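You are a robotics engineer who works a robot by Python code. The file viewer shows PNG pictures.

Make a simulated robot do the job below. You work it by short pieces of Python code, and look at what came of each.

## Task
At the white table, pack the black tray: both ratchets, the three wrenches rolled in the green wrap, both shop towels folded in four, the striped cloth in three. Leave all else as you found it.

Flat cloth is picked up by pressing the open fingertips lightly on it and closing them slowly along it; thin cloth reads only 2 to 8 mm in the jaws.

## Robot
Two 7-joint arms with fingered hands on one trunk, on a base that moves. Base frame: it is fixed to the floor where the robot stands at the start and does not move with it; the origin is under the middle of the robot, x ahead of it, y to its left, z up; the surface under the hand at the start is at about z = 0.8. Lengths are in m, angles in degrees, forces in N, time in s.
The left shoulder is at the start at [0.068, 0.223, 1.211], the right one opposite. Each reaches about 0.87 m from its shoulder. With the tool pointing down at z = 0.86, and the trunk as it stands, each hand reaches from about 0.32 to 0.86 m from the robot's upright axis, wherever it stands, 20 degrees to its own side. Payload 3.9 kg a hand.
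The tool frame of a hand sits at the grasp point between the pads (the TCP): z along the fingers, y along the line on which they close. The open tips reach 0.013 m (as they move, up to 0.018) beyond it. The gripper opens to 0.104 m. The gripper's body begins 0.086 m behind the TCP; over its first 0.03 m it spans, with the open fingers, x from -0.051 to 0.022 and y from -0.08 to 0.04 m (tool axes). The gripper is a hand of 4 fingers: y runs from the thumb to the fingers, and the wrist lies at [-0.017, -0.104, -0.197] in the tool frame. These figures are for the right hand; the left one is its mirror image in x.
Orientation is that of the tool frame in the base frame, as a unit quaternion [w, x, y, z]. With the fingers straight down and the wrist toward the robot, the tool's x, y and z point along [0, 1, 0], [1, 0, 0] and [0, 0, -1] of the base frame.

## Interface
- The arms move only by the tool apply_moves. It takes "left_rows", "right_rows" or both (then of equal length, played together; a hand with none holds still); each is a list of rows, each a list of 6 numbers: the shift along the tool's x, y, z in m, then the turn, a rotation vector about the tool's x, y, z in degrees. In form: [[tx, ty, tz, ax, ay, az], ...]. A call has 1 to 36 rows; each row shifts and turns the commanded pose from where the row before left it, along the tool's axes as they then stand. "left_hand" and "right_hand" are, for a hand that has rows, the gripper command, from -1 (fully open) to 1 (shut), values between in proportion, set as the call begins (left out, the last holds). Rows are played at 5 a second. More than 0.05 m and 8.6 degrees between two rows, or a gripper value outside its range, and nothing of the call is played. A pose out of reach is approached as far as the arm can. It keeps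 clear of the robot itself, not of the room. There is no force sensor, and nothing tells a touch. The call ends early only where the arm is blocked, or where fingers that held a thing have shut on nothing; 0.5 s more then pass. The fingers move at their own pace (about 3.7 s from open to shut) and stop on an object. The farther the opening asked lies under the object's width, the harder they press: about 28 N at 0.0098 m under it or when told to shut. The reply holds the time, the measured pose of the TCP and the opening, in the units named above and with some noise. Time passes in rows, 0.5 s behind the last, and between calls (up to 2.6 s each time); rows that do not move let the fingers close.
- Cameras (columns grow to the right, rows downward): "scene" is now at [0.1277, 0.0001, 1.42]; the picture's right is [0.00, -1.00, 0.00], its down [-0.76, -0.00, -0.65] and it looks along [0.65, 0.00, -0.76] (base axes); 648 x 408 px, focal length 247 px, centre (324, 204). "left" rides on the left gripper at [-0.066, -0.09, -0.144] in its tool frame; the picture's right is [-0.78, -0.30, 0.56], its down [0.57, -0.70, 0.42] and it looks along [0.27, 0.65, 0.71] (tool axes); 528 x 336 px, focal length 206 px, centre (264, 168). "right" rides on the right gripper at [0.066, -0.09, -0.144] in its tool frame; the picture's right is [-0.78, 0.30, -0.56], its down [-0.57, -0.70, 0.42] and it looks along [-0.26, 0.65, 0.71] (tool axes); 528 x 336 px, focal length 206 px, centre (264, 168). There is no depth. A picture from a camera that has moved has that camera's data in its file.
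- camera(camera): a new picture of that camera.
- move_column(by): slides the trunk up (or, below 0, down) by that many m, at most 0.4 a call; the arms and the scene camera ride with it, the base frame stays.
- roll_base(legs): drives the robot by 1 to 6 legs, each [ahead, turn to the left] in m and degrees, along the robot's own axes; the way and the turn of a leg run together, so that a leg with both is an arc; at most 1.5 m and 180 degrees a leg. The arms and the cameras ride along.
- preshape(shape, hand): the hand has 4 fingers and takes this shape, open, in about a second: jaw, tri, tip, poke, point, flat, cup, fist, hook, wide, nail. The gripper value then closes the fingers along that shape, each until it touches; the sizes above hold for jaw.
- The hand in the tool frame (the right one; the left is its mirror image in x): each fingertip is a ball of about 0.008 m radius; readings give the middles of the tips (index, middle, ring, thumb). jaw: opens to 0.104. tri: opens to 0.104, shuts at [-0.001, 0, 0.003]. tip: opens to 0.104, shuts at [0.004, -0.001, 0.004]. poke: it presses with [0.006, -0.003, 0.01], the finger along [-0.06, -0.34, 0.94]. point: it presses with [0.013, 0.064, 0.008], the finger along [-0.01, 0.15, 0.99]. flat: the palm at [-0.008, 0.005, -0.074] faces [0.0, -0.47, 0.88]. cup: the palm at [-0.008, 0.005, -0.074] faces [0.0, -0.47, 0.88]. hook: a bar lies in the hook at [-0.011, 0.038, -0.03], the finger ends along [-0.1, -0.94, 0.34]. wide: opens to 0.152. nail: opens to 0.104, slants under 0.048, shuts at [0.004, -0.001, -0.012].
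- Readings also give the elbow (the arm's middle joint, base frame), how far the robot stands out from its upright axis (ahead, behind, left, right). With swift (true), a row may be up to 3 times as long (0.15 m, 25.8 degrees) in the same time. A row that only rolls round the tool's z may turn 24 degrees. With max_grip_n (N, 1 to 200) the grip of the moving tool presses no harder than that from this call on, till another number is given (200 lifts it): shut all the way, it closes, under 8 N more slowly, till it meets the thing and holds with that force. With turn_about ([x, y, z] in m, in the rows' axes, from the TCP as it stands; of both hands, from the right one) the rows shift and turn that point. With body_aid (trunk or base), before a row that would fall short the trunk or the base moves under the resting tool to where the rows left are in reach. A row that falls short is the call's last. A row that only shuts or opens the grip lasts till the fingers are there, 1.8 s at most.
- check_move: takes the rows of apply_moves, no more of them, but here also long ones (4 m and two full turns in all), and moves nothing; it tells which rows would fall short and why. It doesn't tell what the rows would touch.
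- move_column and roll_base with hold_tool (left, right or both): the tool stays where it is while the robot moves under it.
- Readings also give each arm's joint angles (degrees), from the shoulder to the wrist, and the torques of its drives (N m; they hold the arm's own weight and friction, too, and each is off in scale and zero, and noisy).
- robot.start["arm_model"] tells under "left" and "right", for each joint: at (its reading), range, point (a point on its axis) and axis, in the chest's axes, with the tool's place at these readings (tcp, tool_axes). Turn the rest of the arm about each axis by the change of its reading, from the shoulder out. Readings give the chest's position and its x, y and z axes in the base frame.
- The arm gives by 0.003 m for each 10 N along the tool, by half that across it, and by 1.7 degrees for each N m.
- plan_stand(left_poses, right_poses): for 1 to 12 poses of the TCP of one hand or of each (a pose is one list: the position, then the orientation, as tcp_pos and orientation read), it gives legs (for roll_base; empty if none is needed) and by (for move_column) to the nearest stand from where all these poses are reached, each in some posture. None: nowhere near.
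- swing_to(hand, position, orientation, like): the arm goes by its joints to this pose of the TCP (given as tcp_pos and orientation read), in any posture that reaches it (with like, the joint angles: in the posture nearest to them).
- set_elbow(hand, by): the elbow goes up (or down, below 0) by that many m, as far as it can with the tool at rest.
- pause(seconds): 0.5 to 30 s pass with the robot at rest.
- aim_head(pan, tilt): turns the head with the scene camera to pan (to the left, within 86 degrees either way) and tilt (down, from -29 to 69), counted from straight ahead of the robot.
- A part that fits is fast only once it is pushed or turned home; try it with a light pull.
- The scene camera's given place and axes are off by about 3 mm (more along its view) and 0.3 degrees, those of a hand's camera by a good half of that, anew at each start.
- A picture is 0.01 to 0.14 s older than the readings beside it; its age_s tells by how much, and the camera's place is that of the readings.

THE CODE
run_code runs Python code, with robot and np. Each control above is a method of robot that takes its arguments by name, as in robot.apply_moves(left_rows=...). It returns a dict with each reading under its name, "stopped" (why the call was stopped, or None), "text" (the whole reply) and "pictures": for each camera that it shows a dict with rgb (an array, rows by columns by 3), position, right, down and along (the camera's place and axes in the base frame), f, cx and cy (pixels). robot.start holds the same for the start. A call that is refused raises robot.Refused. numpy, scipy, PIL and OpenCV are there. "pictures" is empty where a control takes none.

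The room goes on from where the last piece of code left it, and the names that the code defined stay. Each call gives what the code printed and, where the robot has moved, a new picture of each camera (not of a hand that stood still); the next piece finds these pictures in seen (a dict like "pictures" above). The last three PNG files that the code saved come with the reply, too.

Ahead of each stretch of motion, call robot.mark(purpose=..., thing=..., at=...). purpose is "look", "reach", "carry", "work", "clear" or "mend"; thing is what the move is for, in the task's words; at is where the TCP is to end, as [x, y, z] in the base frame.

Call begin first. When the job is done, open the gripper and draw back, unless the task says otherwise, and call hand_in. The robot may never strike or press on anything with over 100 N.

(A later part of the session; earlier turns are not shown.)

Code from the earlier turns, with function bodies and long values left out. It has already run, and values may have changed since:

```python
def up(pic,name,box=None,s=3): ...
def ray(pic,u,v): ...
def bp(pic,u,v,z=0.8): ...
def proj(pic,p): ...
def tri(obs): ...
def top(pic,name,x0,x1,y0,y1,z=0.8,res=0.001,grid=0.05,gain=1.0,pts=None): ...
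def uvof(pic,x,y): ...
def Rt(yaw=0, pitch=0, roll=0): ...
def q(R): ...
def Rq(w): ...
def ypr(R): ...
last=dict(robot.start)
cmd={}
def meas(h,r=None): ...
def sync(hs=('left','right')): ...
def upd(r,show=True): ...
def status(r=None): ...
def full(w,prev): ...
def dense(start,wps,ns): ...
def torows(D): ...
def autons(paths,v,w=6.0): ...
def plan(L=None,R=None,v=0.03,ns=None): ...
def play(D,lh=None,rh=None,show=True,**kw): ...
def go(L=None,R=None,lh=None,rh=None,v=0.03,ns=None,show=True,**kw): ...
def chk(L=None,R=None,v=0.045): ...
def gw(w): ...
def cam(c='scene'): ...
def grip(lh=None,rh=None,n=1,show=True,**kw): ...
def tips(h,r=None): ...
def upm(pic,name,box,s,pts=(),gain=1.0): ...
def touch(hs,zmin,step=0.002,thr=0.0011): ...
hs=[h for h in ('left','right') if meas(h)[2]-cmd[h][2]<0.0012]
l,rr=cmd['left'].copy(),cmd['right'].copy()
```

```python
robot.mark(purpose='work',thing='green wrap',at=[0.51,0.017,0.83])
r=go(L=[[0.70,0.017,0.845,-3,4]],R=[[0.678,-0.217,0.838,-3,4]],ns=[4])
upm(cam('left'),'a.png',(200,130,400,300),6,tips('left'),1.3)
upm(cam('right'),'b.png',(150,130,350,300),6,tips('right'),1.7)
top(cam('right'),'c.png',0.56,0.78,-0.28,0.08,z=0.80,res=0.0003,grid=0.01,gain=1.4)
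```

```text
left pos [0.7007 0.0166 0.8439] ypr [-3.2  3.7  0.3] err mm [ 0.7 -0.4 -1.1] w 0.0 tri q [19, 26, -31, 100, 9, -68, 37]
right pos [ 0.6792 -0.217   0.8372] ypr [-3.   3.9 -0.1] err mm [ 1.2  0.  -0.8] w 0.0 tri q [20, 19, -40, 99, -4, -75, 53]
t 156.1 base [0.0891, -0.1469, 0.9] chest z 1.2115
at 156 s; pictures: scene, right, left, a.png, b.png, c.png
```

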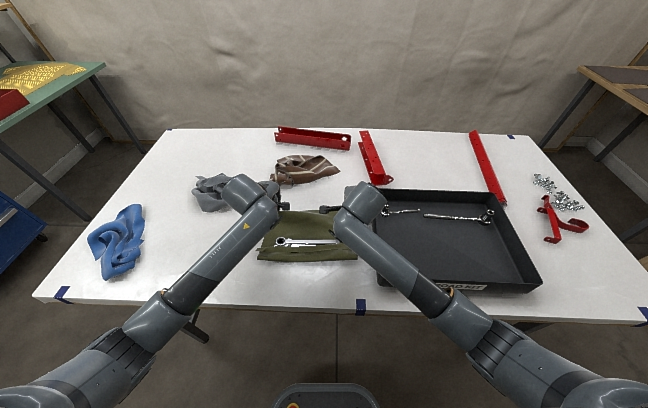

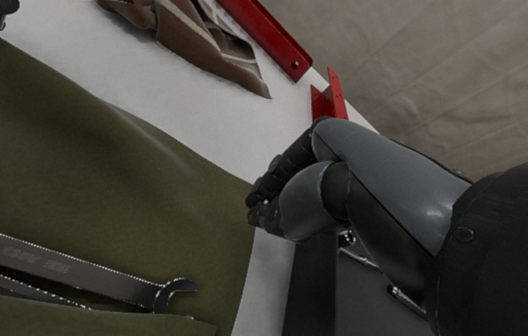

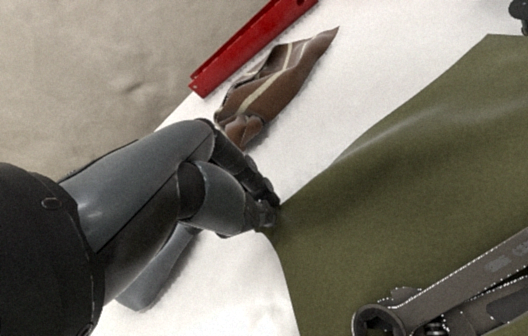

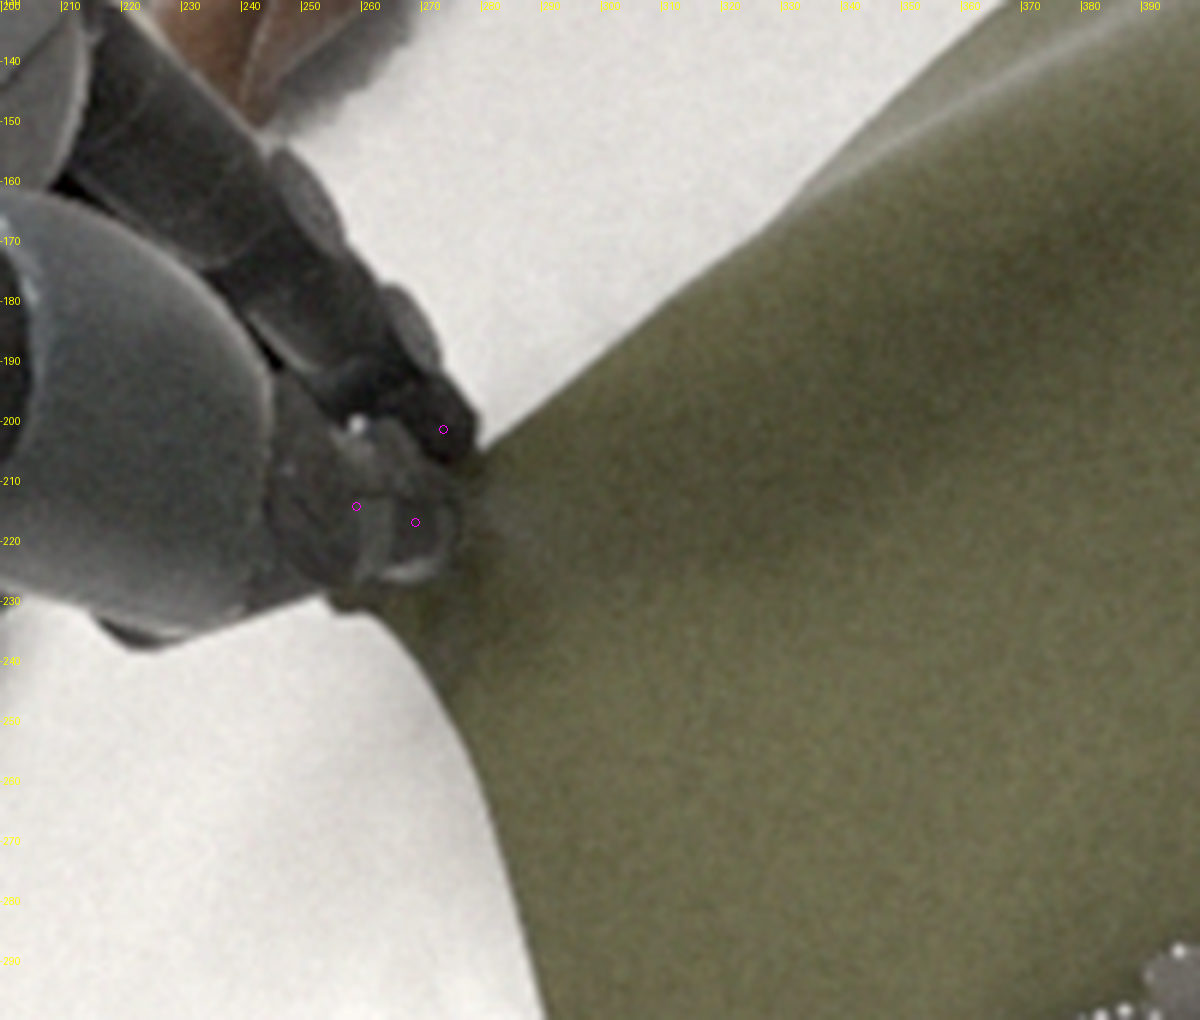

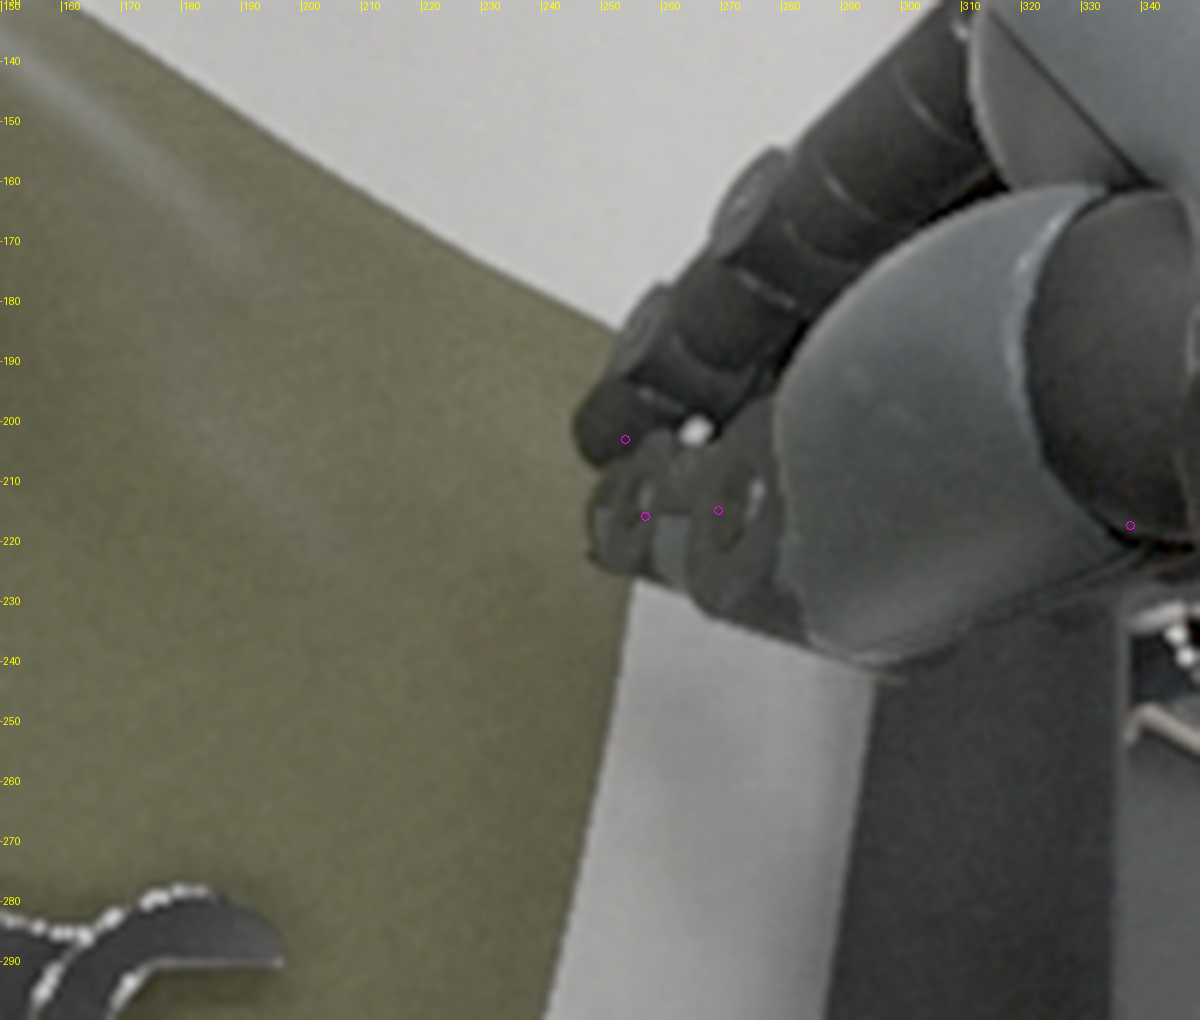

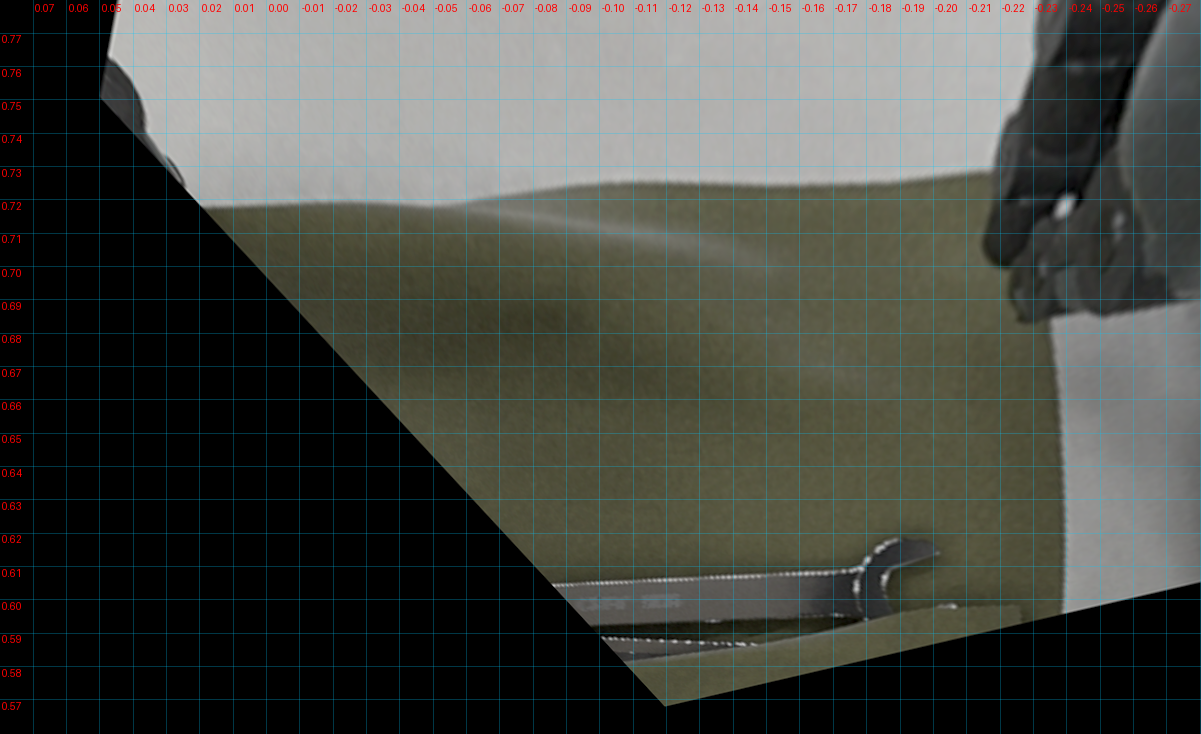

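```python
robot.mark(purpose='mend',thing='green wrap',at=[0.695,-0.213,0.809])
r=go(R=[[0.695,-0.213,0.826,-2,0,0],[0.695,-0.213,0.8085]],rh=gw(0.032),ns=[6,4])
print(tips('right'))
rr=cmd['right'].copy()
r=go(R=[[rr[0]-0.014],[rr[0]-0.015]],rh=1,ns=[5,3])
print(last['right_fingertips'])
upm(cam('right'),'a.png',(150,130,350,300),6,tips('right'),1.7)
```

```text
left pos [0.7007 0.0167 0.8449] ypr [-3.2  3.7  0.3] err mm [ 0.7 -0.3 -0.1] w 0.0 tri q [19, 26, -31, 101, 9, -68, 37]
right pos [ 0.6964 -0.2127  0.8107] ypr [-2.1  0.2  0.1] err mm [1.4 0.3 2.2] w 0.0333 tri q [24, 17, -40, 91, 0, -72, 51]
t 159.0 base [0.0891, -0.1469, 0.9] chest z 1.2116
[[ 0.72143312 -0.20460819  0.8063176 ]
 [ 0.7201181  -0.22387493  0.80768627]
 [ 0.68859582 -0.24191246  0.8640282 ]
 [ 0.67138949 -0.21287611  0.80759299]]
left pos [0.7006 0.0169 0.8449] ypr [-3.2  3.7  0.3] err mm [ 0.6 -0.1 -0.1] w 0.0 tri q [19, 26, -31, 101, 9, -68, 37]
right pos [ 0.6821 -0.2115  0.8114] ypr [-2.1  0.2  0.2] err mm [2.1 1.5 2.9] w 0.0 tri q [21, 17, -40, 94, -1, -73, 51]
t 161.1 base [0.0891, -0.1469, 0.9] chest z 1.2115
[[0.0072, 0.0045, 0.0055], [-0.0113, 0.0034, 0.004], [-0.0295, -0.0071, -0.0569], [-0.0007, -0.008, 0.0036]]
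at 162 s; pictures: scene, right, a.png
```

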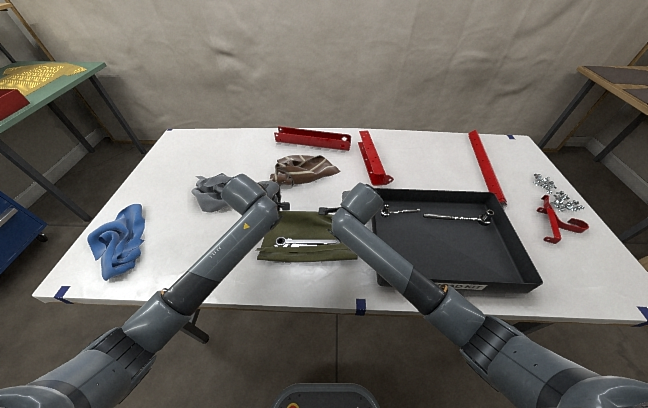

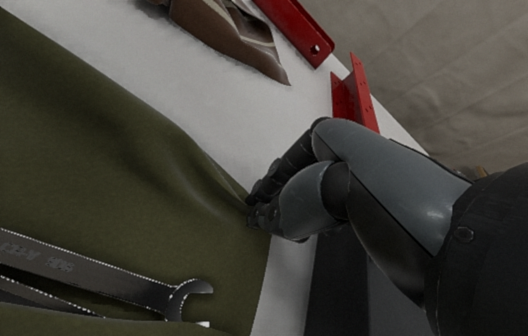

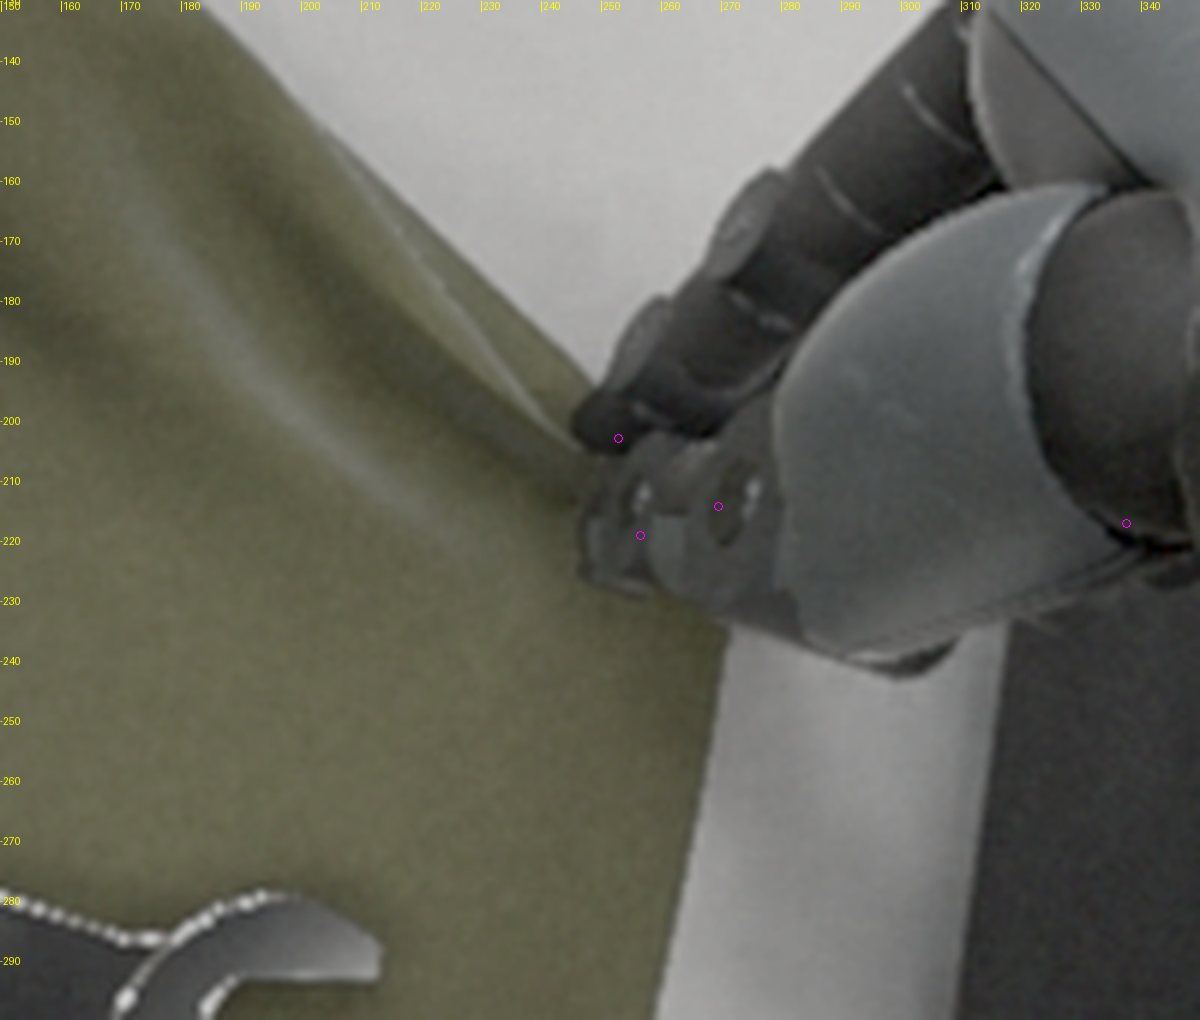

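```python
robot.mark(purpose='work',thing='green wrap',at=[0.52,0.018,0.838])
WL=[[0.665,0.018,0.873,-3,8],[0.605,0.019,0.88,-3,14],[0.555,0.02,0.856,-3,18]]
WR=[[0.655,-0.214,0.848,-2,8],[0.60,-0.215,0.862,-2,14],[0.548,-0.216,0.848,-2,18]]
chk(L=WL,R=WR)
r=go(L=WL,R=WR,ns=[4,4,4])
print(last['left_fingertips'],last['right_fingertips'])
upm(cam(),'a.png',(245,190,375,290),10,[],1.5)
```

```text
every row is in reach
left fingertips at the last pose, as now bent (base frame): [[0.562, 0.013, 0.853], [0.562, 0.031, 0.852], [0.533, 0.051, 0.916], [0.551, 0.022, 0.851]]
right fingertips at the last pose, as now bent (base frame): [[0.555, -0.209, 0.844], [0.554, -0.227, 0.844], [0.523, -0.245, 0.906], [0.543, -0.216, 0.841]]
left pos [0.5557 0.0195 0.8561] ypr [-3.1 17.9 -0. ] err mm [ 0.7 -0.5  0.1] w 0.0 tri q [-15, 32, -34, 128, -19, -54, 47]
right pos [ 0.549  -0.2165  0.8467] ypr [-1.9 17.7 -0.1] err mm [ 1.  -0.5 -1.3] w 0.0 tri q [-3, 27, -51, 121, -34, -69, 64]
t 165.5 base [0.0891, -0.1469, 0.9] chest z 1.2114
[[-0.0069, 0.0049, 0.0036], [0.0107, 0.0054, 0.0054], [0.0304, -0.0053, -0.0654], [0.0022, -0.006, 0.0029]] [[0.0072, 0.0045, 0.0055], [-0.0113, 0.0034, 0.004], [-0.0298, -0.0044, -0.0637], [-0.0006, -0.0076, 0.0042]]
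at 166 s; pictures: scene, right, left, a.png
```

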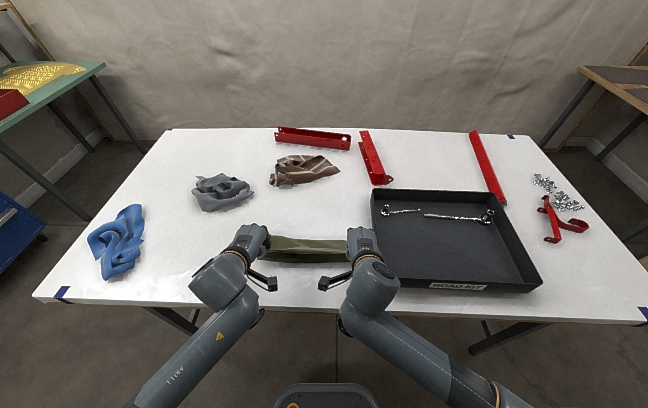

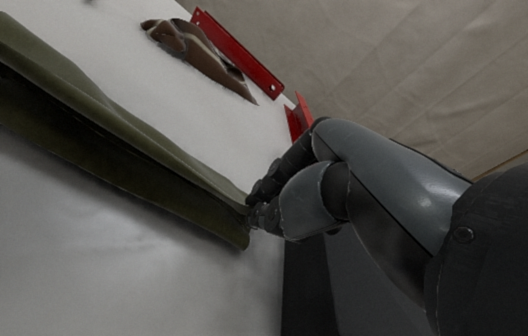

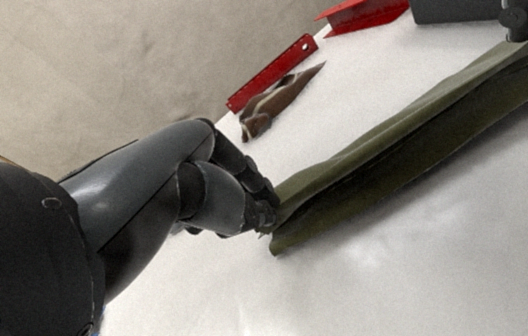

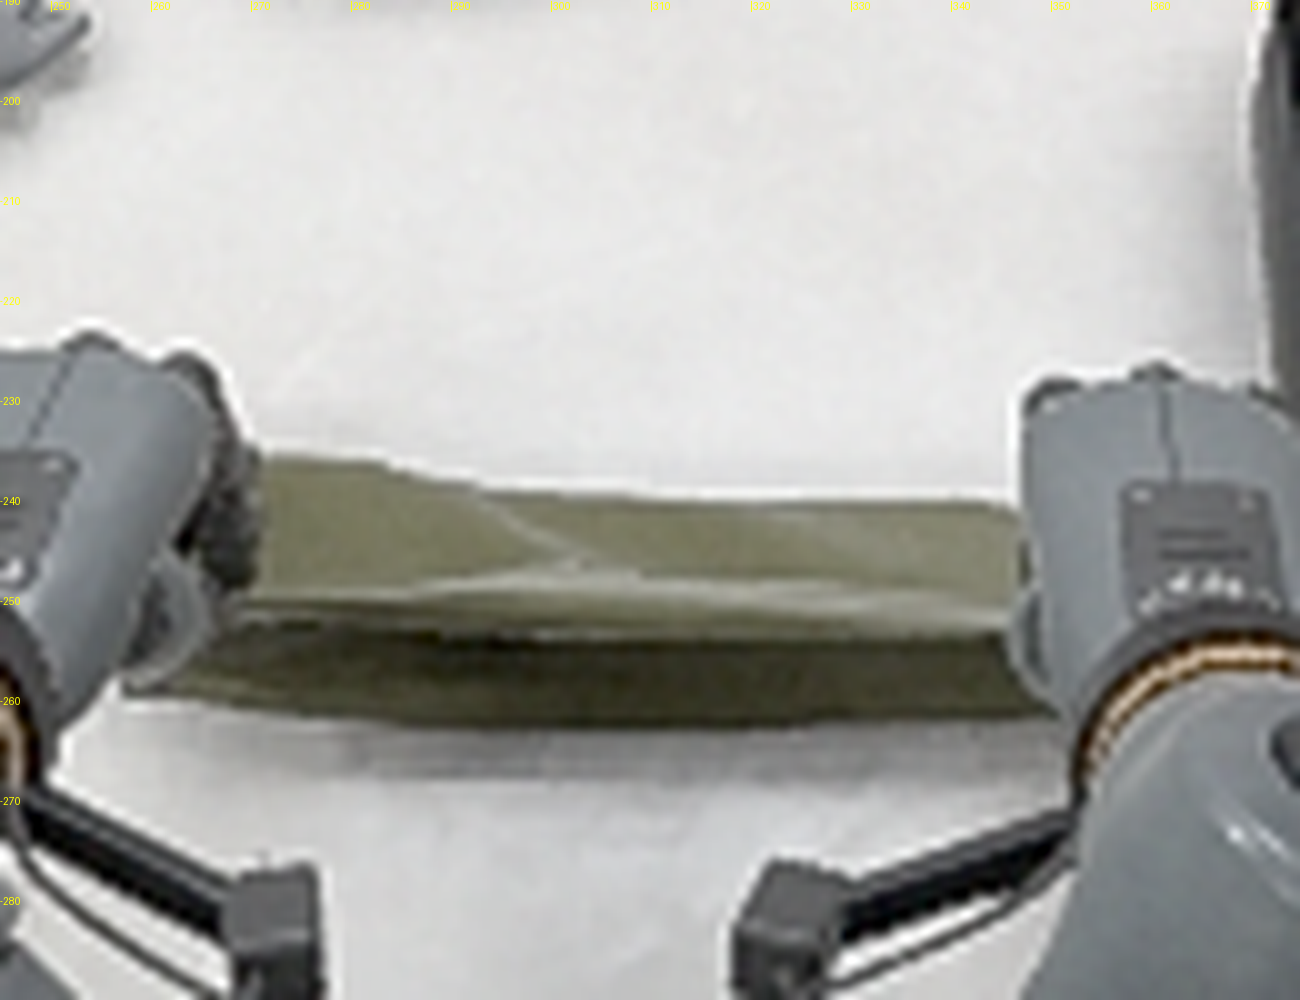

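```python
WL=[[0.525,0.021,0.843,-3,20],[0.505,0.021,0.83,-3,20]]
WR=[[0.515,-0.217,0.836,-2,20],[0.492,-0.217,0.823,-2,20]]
r=go(L=WL,R=WR,ns=[3,3])
print(last['left_fingertips'],last['right_fingertips'])
upm(cam(),'a.png',(245,200,375,300),10,[],1.5)
upm(cam('left'),'b.png',(200,0,528,300),4,[],1.3)
upm(cam('right'),'c.png',(0,0,330,300),4,[],1.7)
```

```text
left pos [0.5057 0.0207 0.8295] ypr [-3.2 20.   0.1] err mm [ 0.7 -0.3 -0.5] w 0.0 tri q [-27, 32, -35, 129, -32, -44, 52]
right pos [ 0.4918 -0.2172  0.8225] ypr [-2.  19.7  0.2] err mm [-0.2 -0.2 -0.5] w 0.0 tri q [-12, 32, -56, 123, -46, -65, 73]
t 167.4 base [0.0891, -0.1469, 0.9] chest z 1.2115
[[-0.0069, 0.0049, 0.0036], [0.0107, 0.0054, 0.0054], [0.0304, -0.0053, -0.0654], [0.0022, -0.006, 0.0029]] [[0.0072, 0.0045, 0.0055], [-0.0113, 0.0034, 0.004], [-0.0298, -0.0044, -0.0637], [-0.0006, -0.0076, 0.0042]]
at 167 s; pictures: scene, right, left, a.png, b.png, c.png
```

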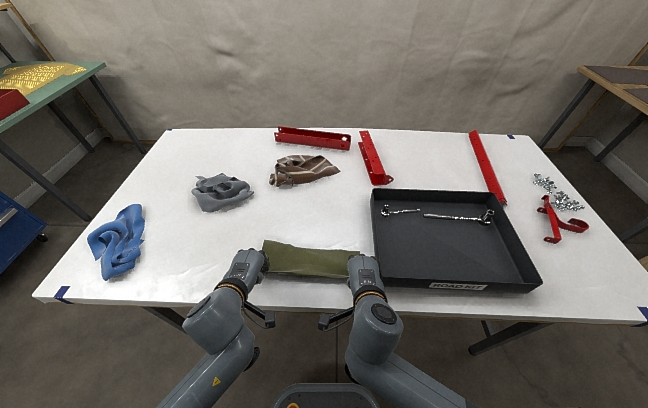

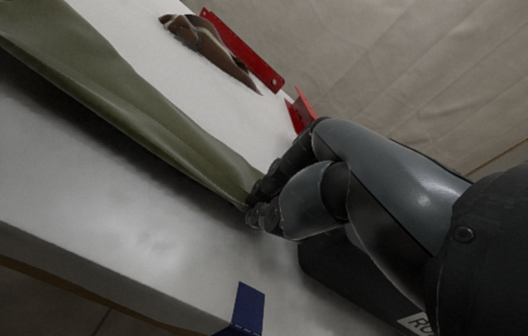

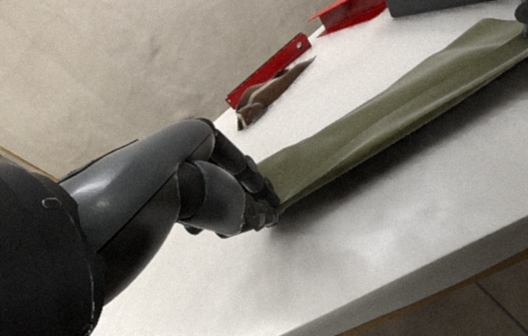

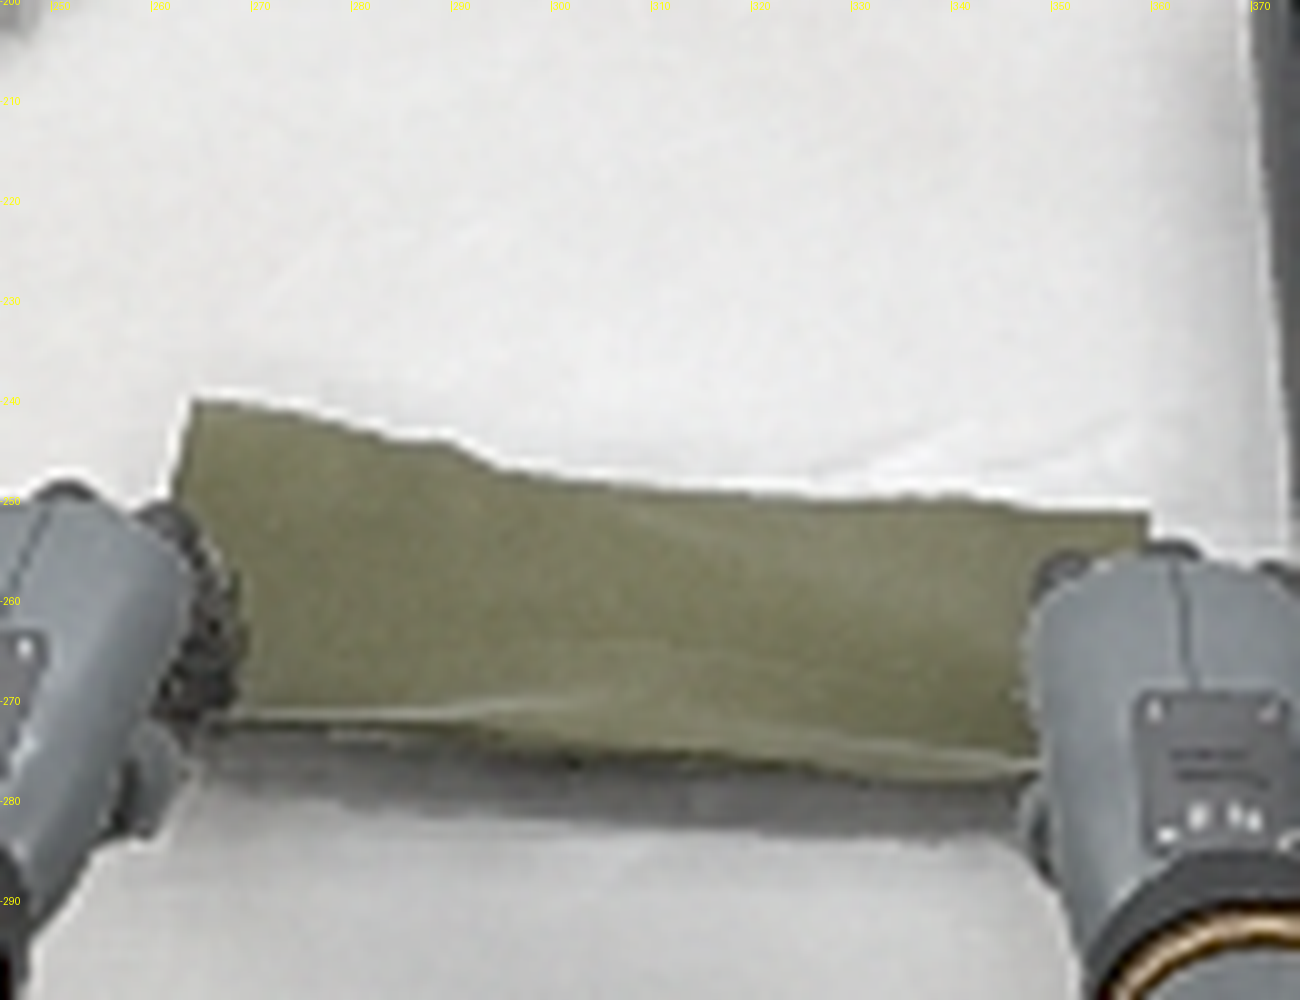

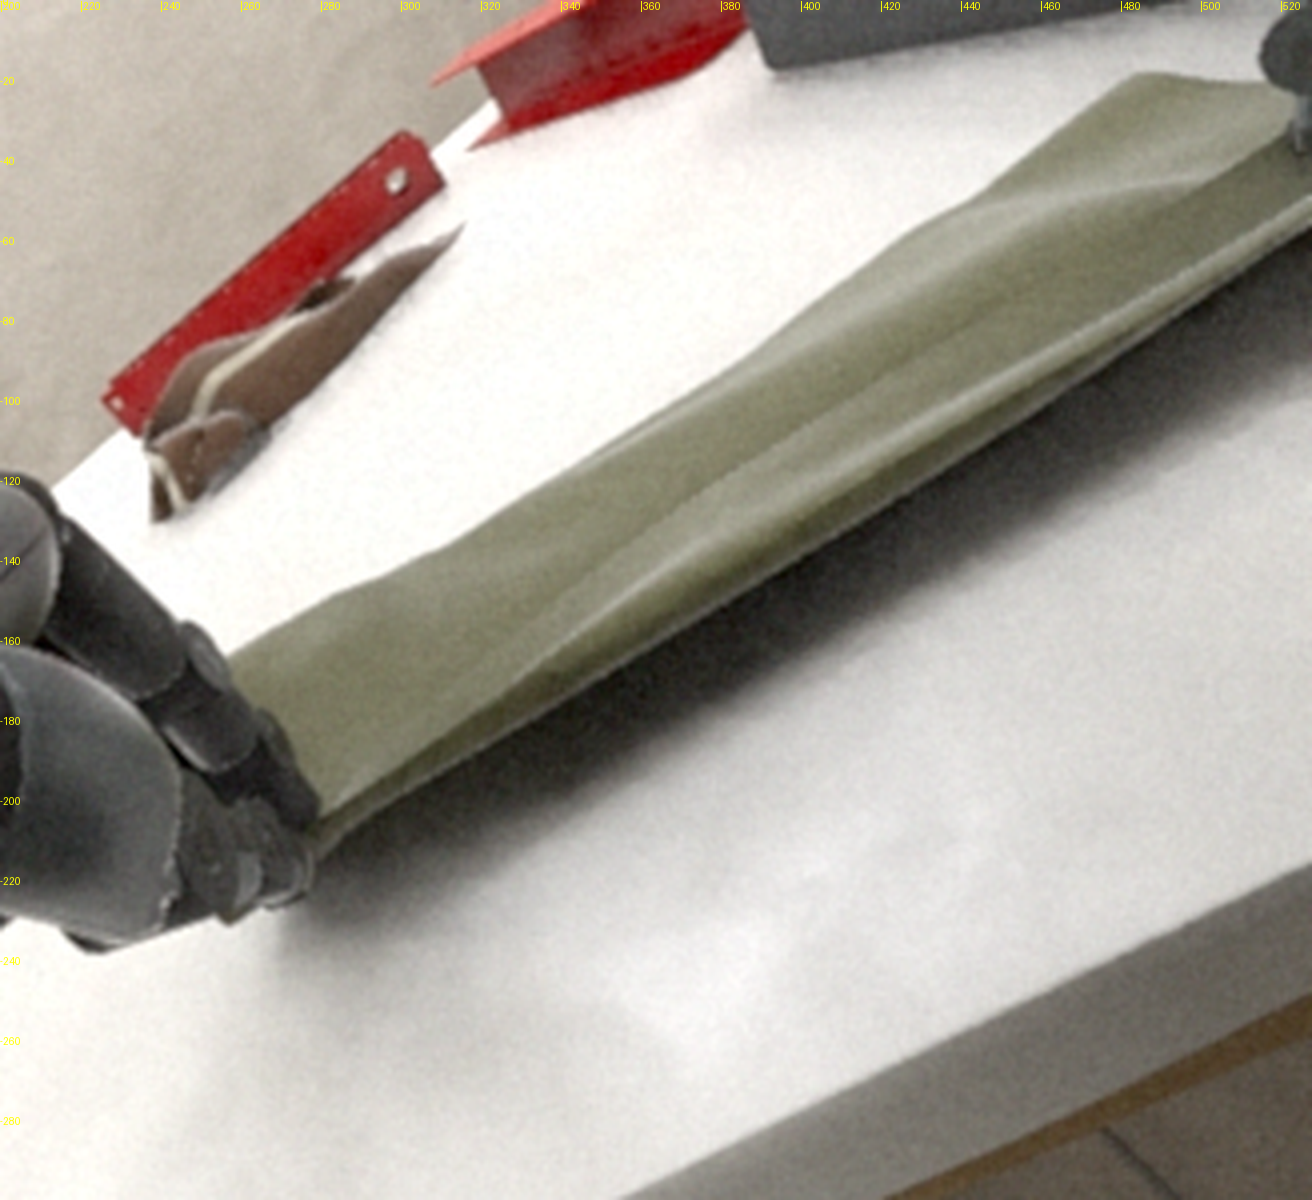

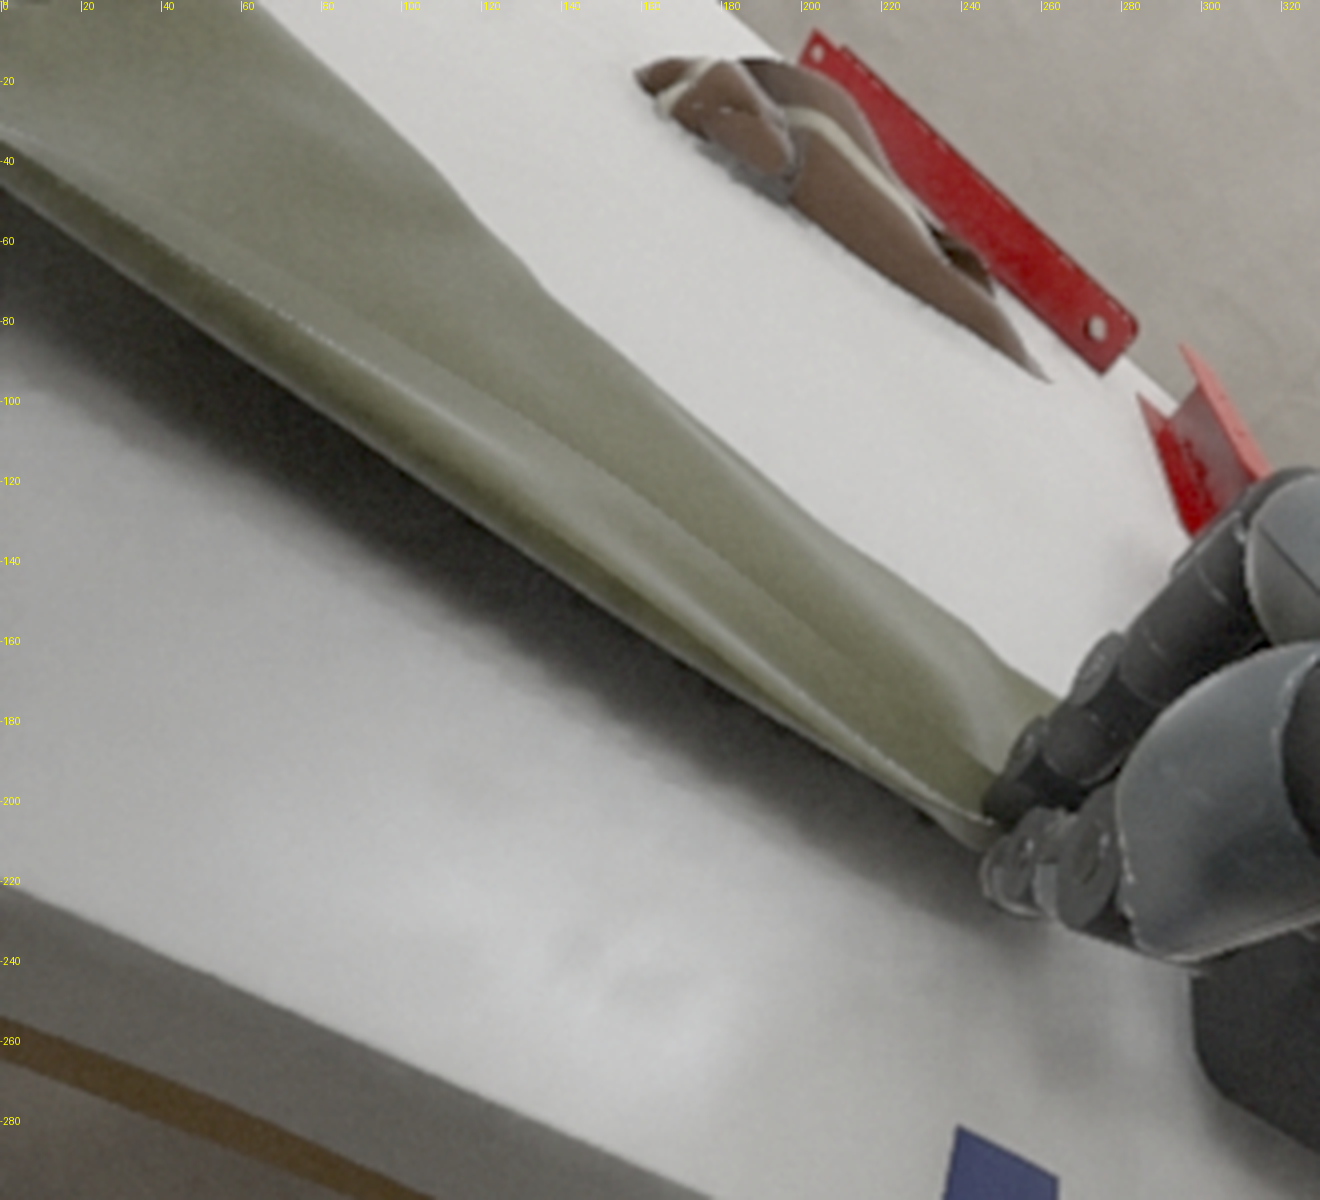

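```python
robot.mark(purpose='clear',thing='green wrap',at=[0.53,0.0,0.88])
r=go(L=[[0.502,0.021,0.8215,-3,4]],R=[[0.489,-0.217,0.8175,-2,4]],ns=[3],show=False)
r=go(L=[[0.497,0.021,0.8215,-3,0],[0.462,0.021,0.8215,-3,-3],[0.47,0.015,0.86,-3,0]],R=[[0.484,-0.217,0.8175,-2,0],[0.452,-0.217,0.8175,-2,-3],[0.46,-0.21,0.86,-2,0]],lh=gw(0.014),rh=gw(0.014),ns=[3,4,3])
upm(cam(),'a.png',(245,200,375,300),10,[],1.5)
top(cam('left'),'b.png',0.44,0.66,-0.28,0.08,z=0.81,res=0.0003,grid=0.01)
top(cam('right'),'c.png',0.44,0.66,-0.28,0.08,z=0.806,res=0.0003,grid=0.01,gain=1.4)
```

```text
left pos [0.4708 0.015  0.8598] ypr [-3.  -0.2  0.2] err mm [ 0.8 -0.  -0.2] w 0.016 tri q [-16, 35, -36, 141, -7, -78, 42]
right pos [ 0.4606 -0.2098  0.8596] ypr [-1.9 -0.1  0.2] err mm [ 0.6  0.2 -0.4] w 0.0146 tri q [-7, 24, -54, 134, -22, -89, 55]
t 171.8 base [0.0891, -0.1469, 0.9] chest z 1.2119
at 172 s; pictures: scene, right, left, a.png, b.png, c.png
```

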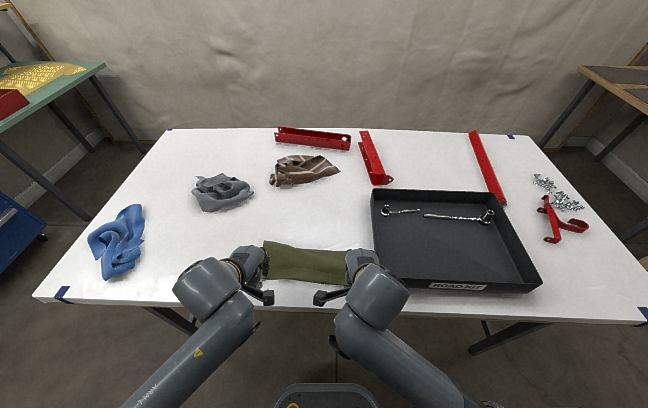

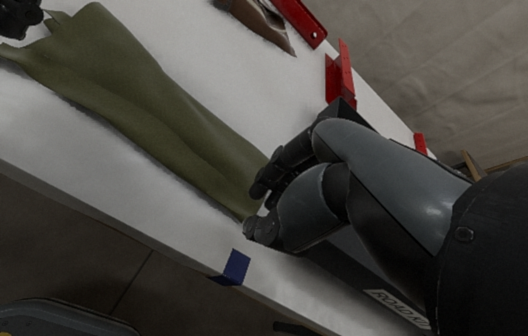

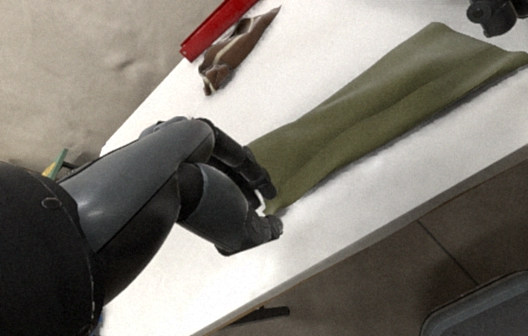

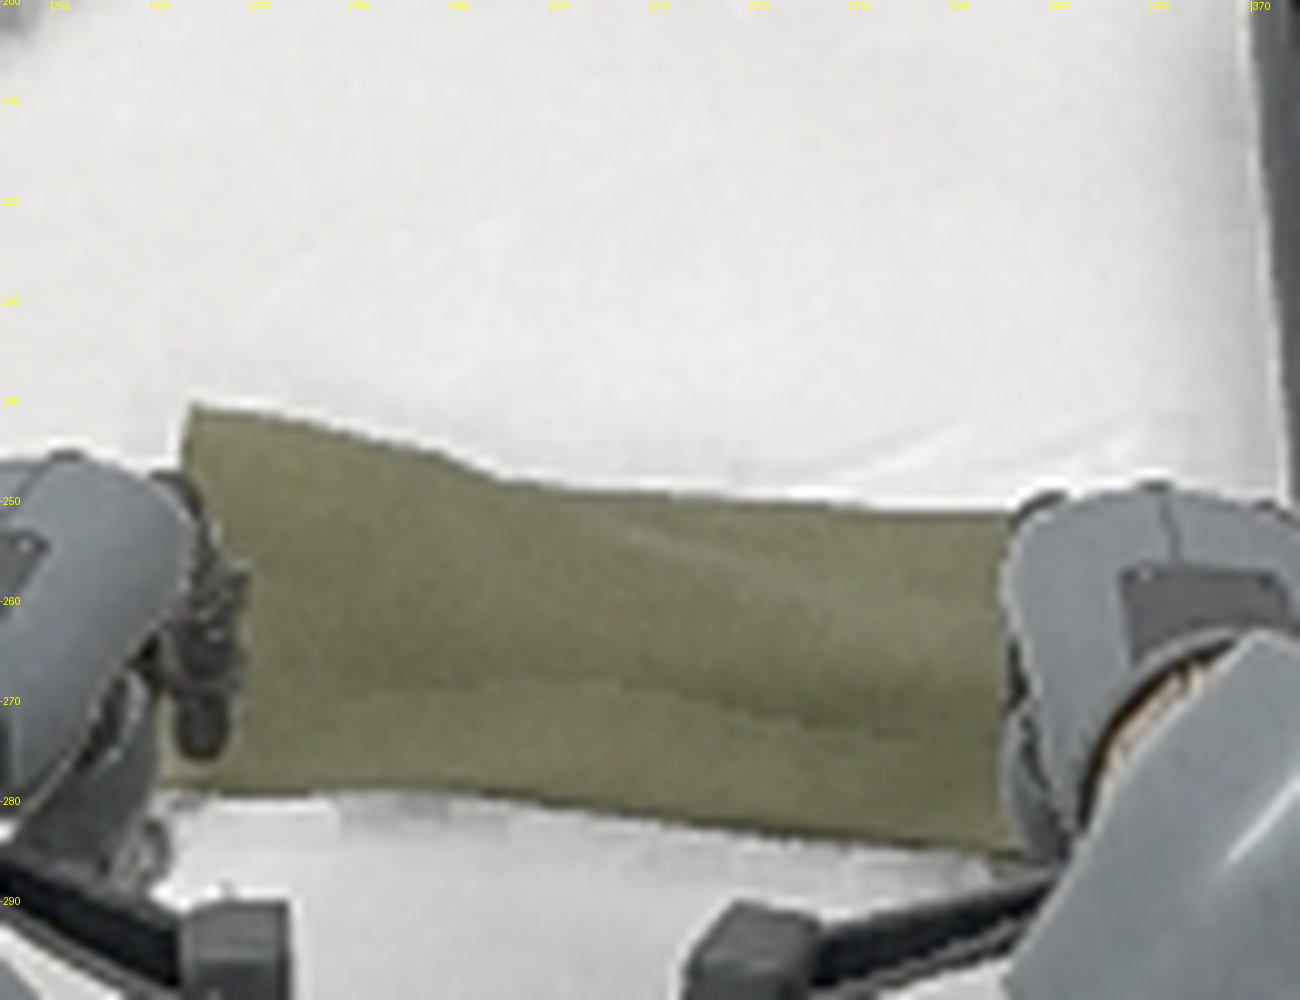

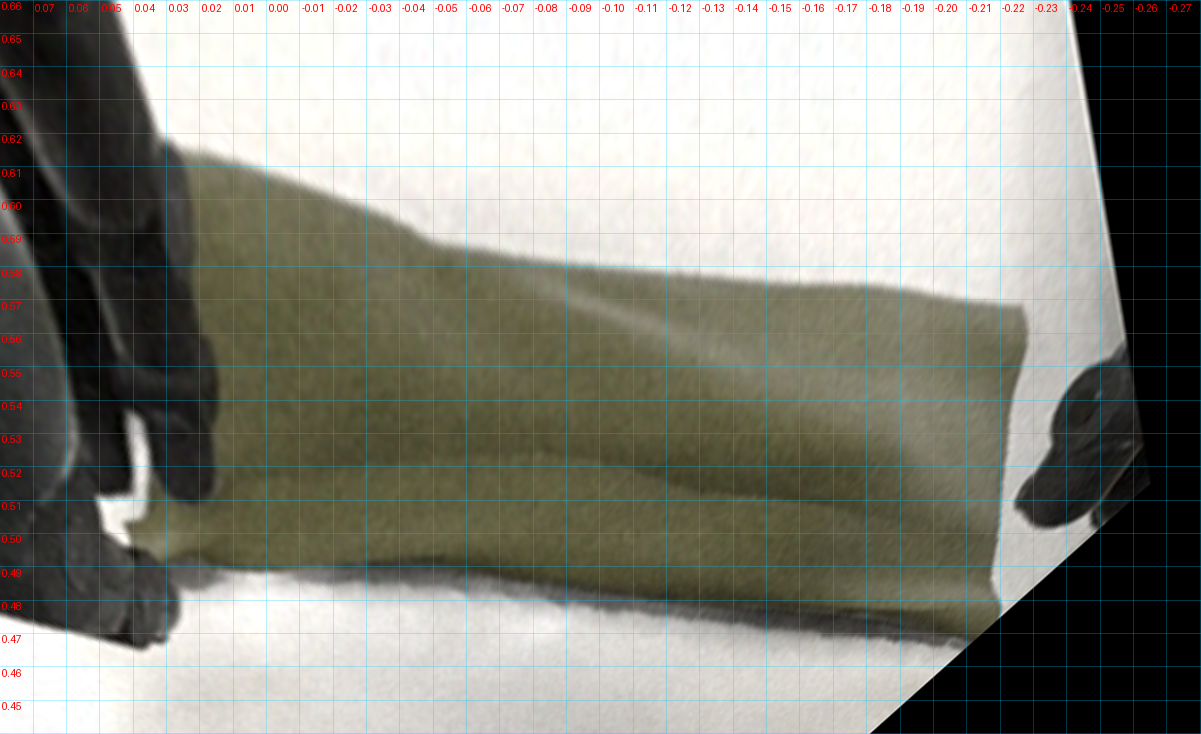

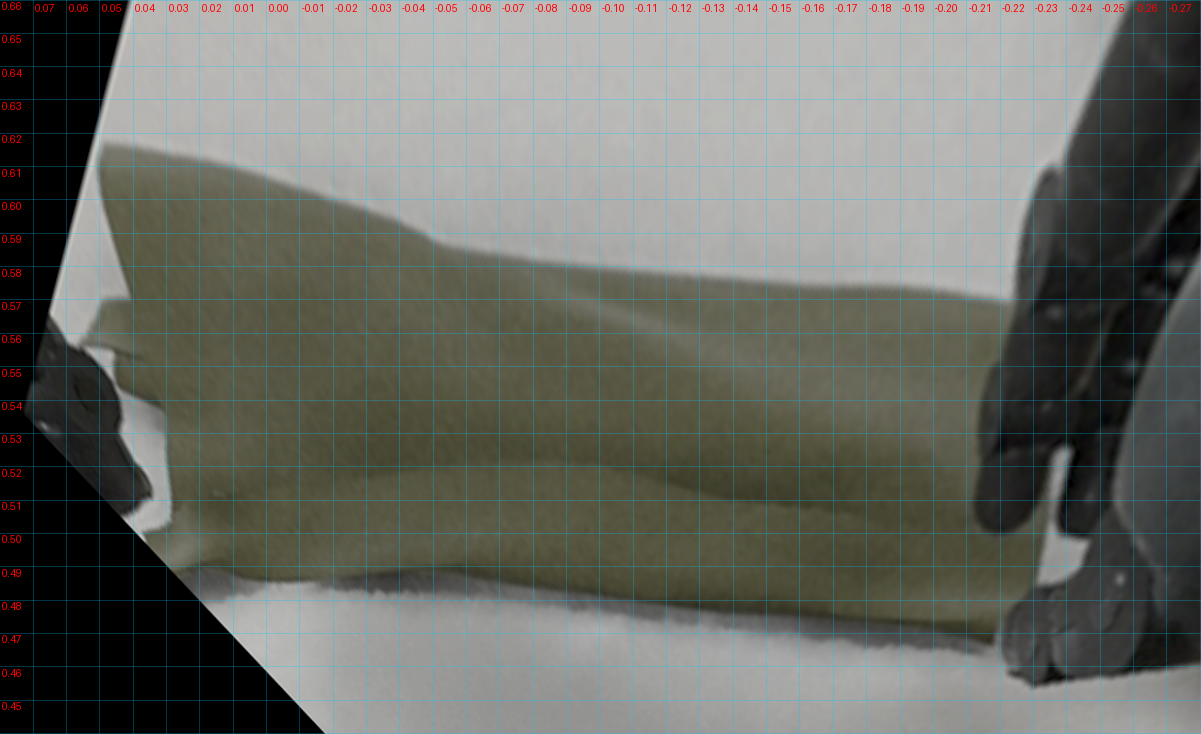

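```python
robot.mark(purpose='work',thing='green wrap',at=[0.445,-0.02,0.818])
WL=[[0.497,-0.015,0.842,-15,-8,0],[0.499,-0.02,0.821,-17,-8,0]]
WR=[[0.486,-0.182,0.84,3,-8,0],[0.487,-0.177,0.8195,4,-8,0]]
chk(L=WL,R=WR)
r=go(L=WL,R=WR,ns=[4,4])
hs=[h for h in ('left','right') if meas(h)[2]-cmd[h][2]<0.0004]
if hs: touch(hs,0.812,step=0.0012,thr=0.0004)
print(tips('left'),tips('right'))
upm(cam('left'),'a.png',(200,100,450,300),5,tips('left'),1.3)
upm(cam('right'),'b.png',(100,100,350,300),5,tips('right'),1.7)
```

```text
every row is in reach
left fingertips at the last pose, as now bent (base frame): [[0.511, -0.032, 0.815], [0.517, -0.014, 0.816], [0.509, 0.008, 0.875], [0.484, -0.015, 0.82]]
right fingertips at the last pose, as now bent (base frame): [[0.501, -0.168, 0.813], [0.503, -0.187, 0.813], [0.49, -0.207, 0.873], [0.471, -0.178, 0.818]]
left pos [ 0.4994 -0.0201  0.8207] ypr [-17.2  -8.    0.2] err mm [ 0.4 -0.1 -0.3] w 0.016 tri q [-3, 34, -39, 130, 9, -79, 32]
right pos [ 0.4878 -0.1768  0.8207] ypr [ 4.1 -7.7 -0.1] err mm [0.8 0.2 1.2] w 0.0143 tri q [1, 19, -51, 123, -10, -89, 50]
t 173.9 base [0.0891, -0.1469, 0.9] chest z 1.2114
left cmd z 0.8198 err 0.1 mm
left cmd z 0.8186 err -0.3 mm
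left cmd z 0.8174 err -0.1 mm
left cmd z 0.8162 err -0.2 mm
left cmd z 0.8150 err 0.5 mm
[[ 0.50991522 -0.03105002  0.81027611]
 [ 0.51566935 -0.01283309  0.8093099 ]
 [ 0.50860371  0.0087806   0.87008173]
 [ 0.48338501 -0.01497732  0.81472318]] [[ 0.50114758 -0.16802377  0.81501993]
 [ 0.50315793 -0.18732922  0.81528131]
 [ 0.48984755 -0.20668436  0.87553504]
 [ 0.4708024  -0.17768984  0.82044094]]
at 182 s; pictures: scene, right, left, a.png, b.png
```

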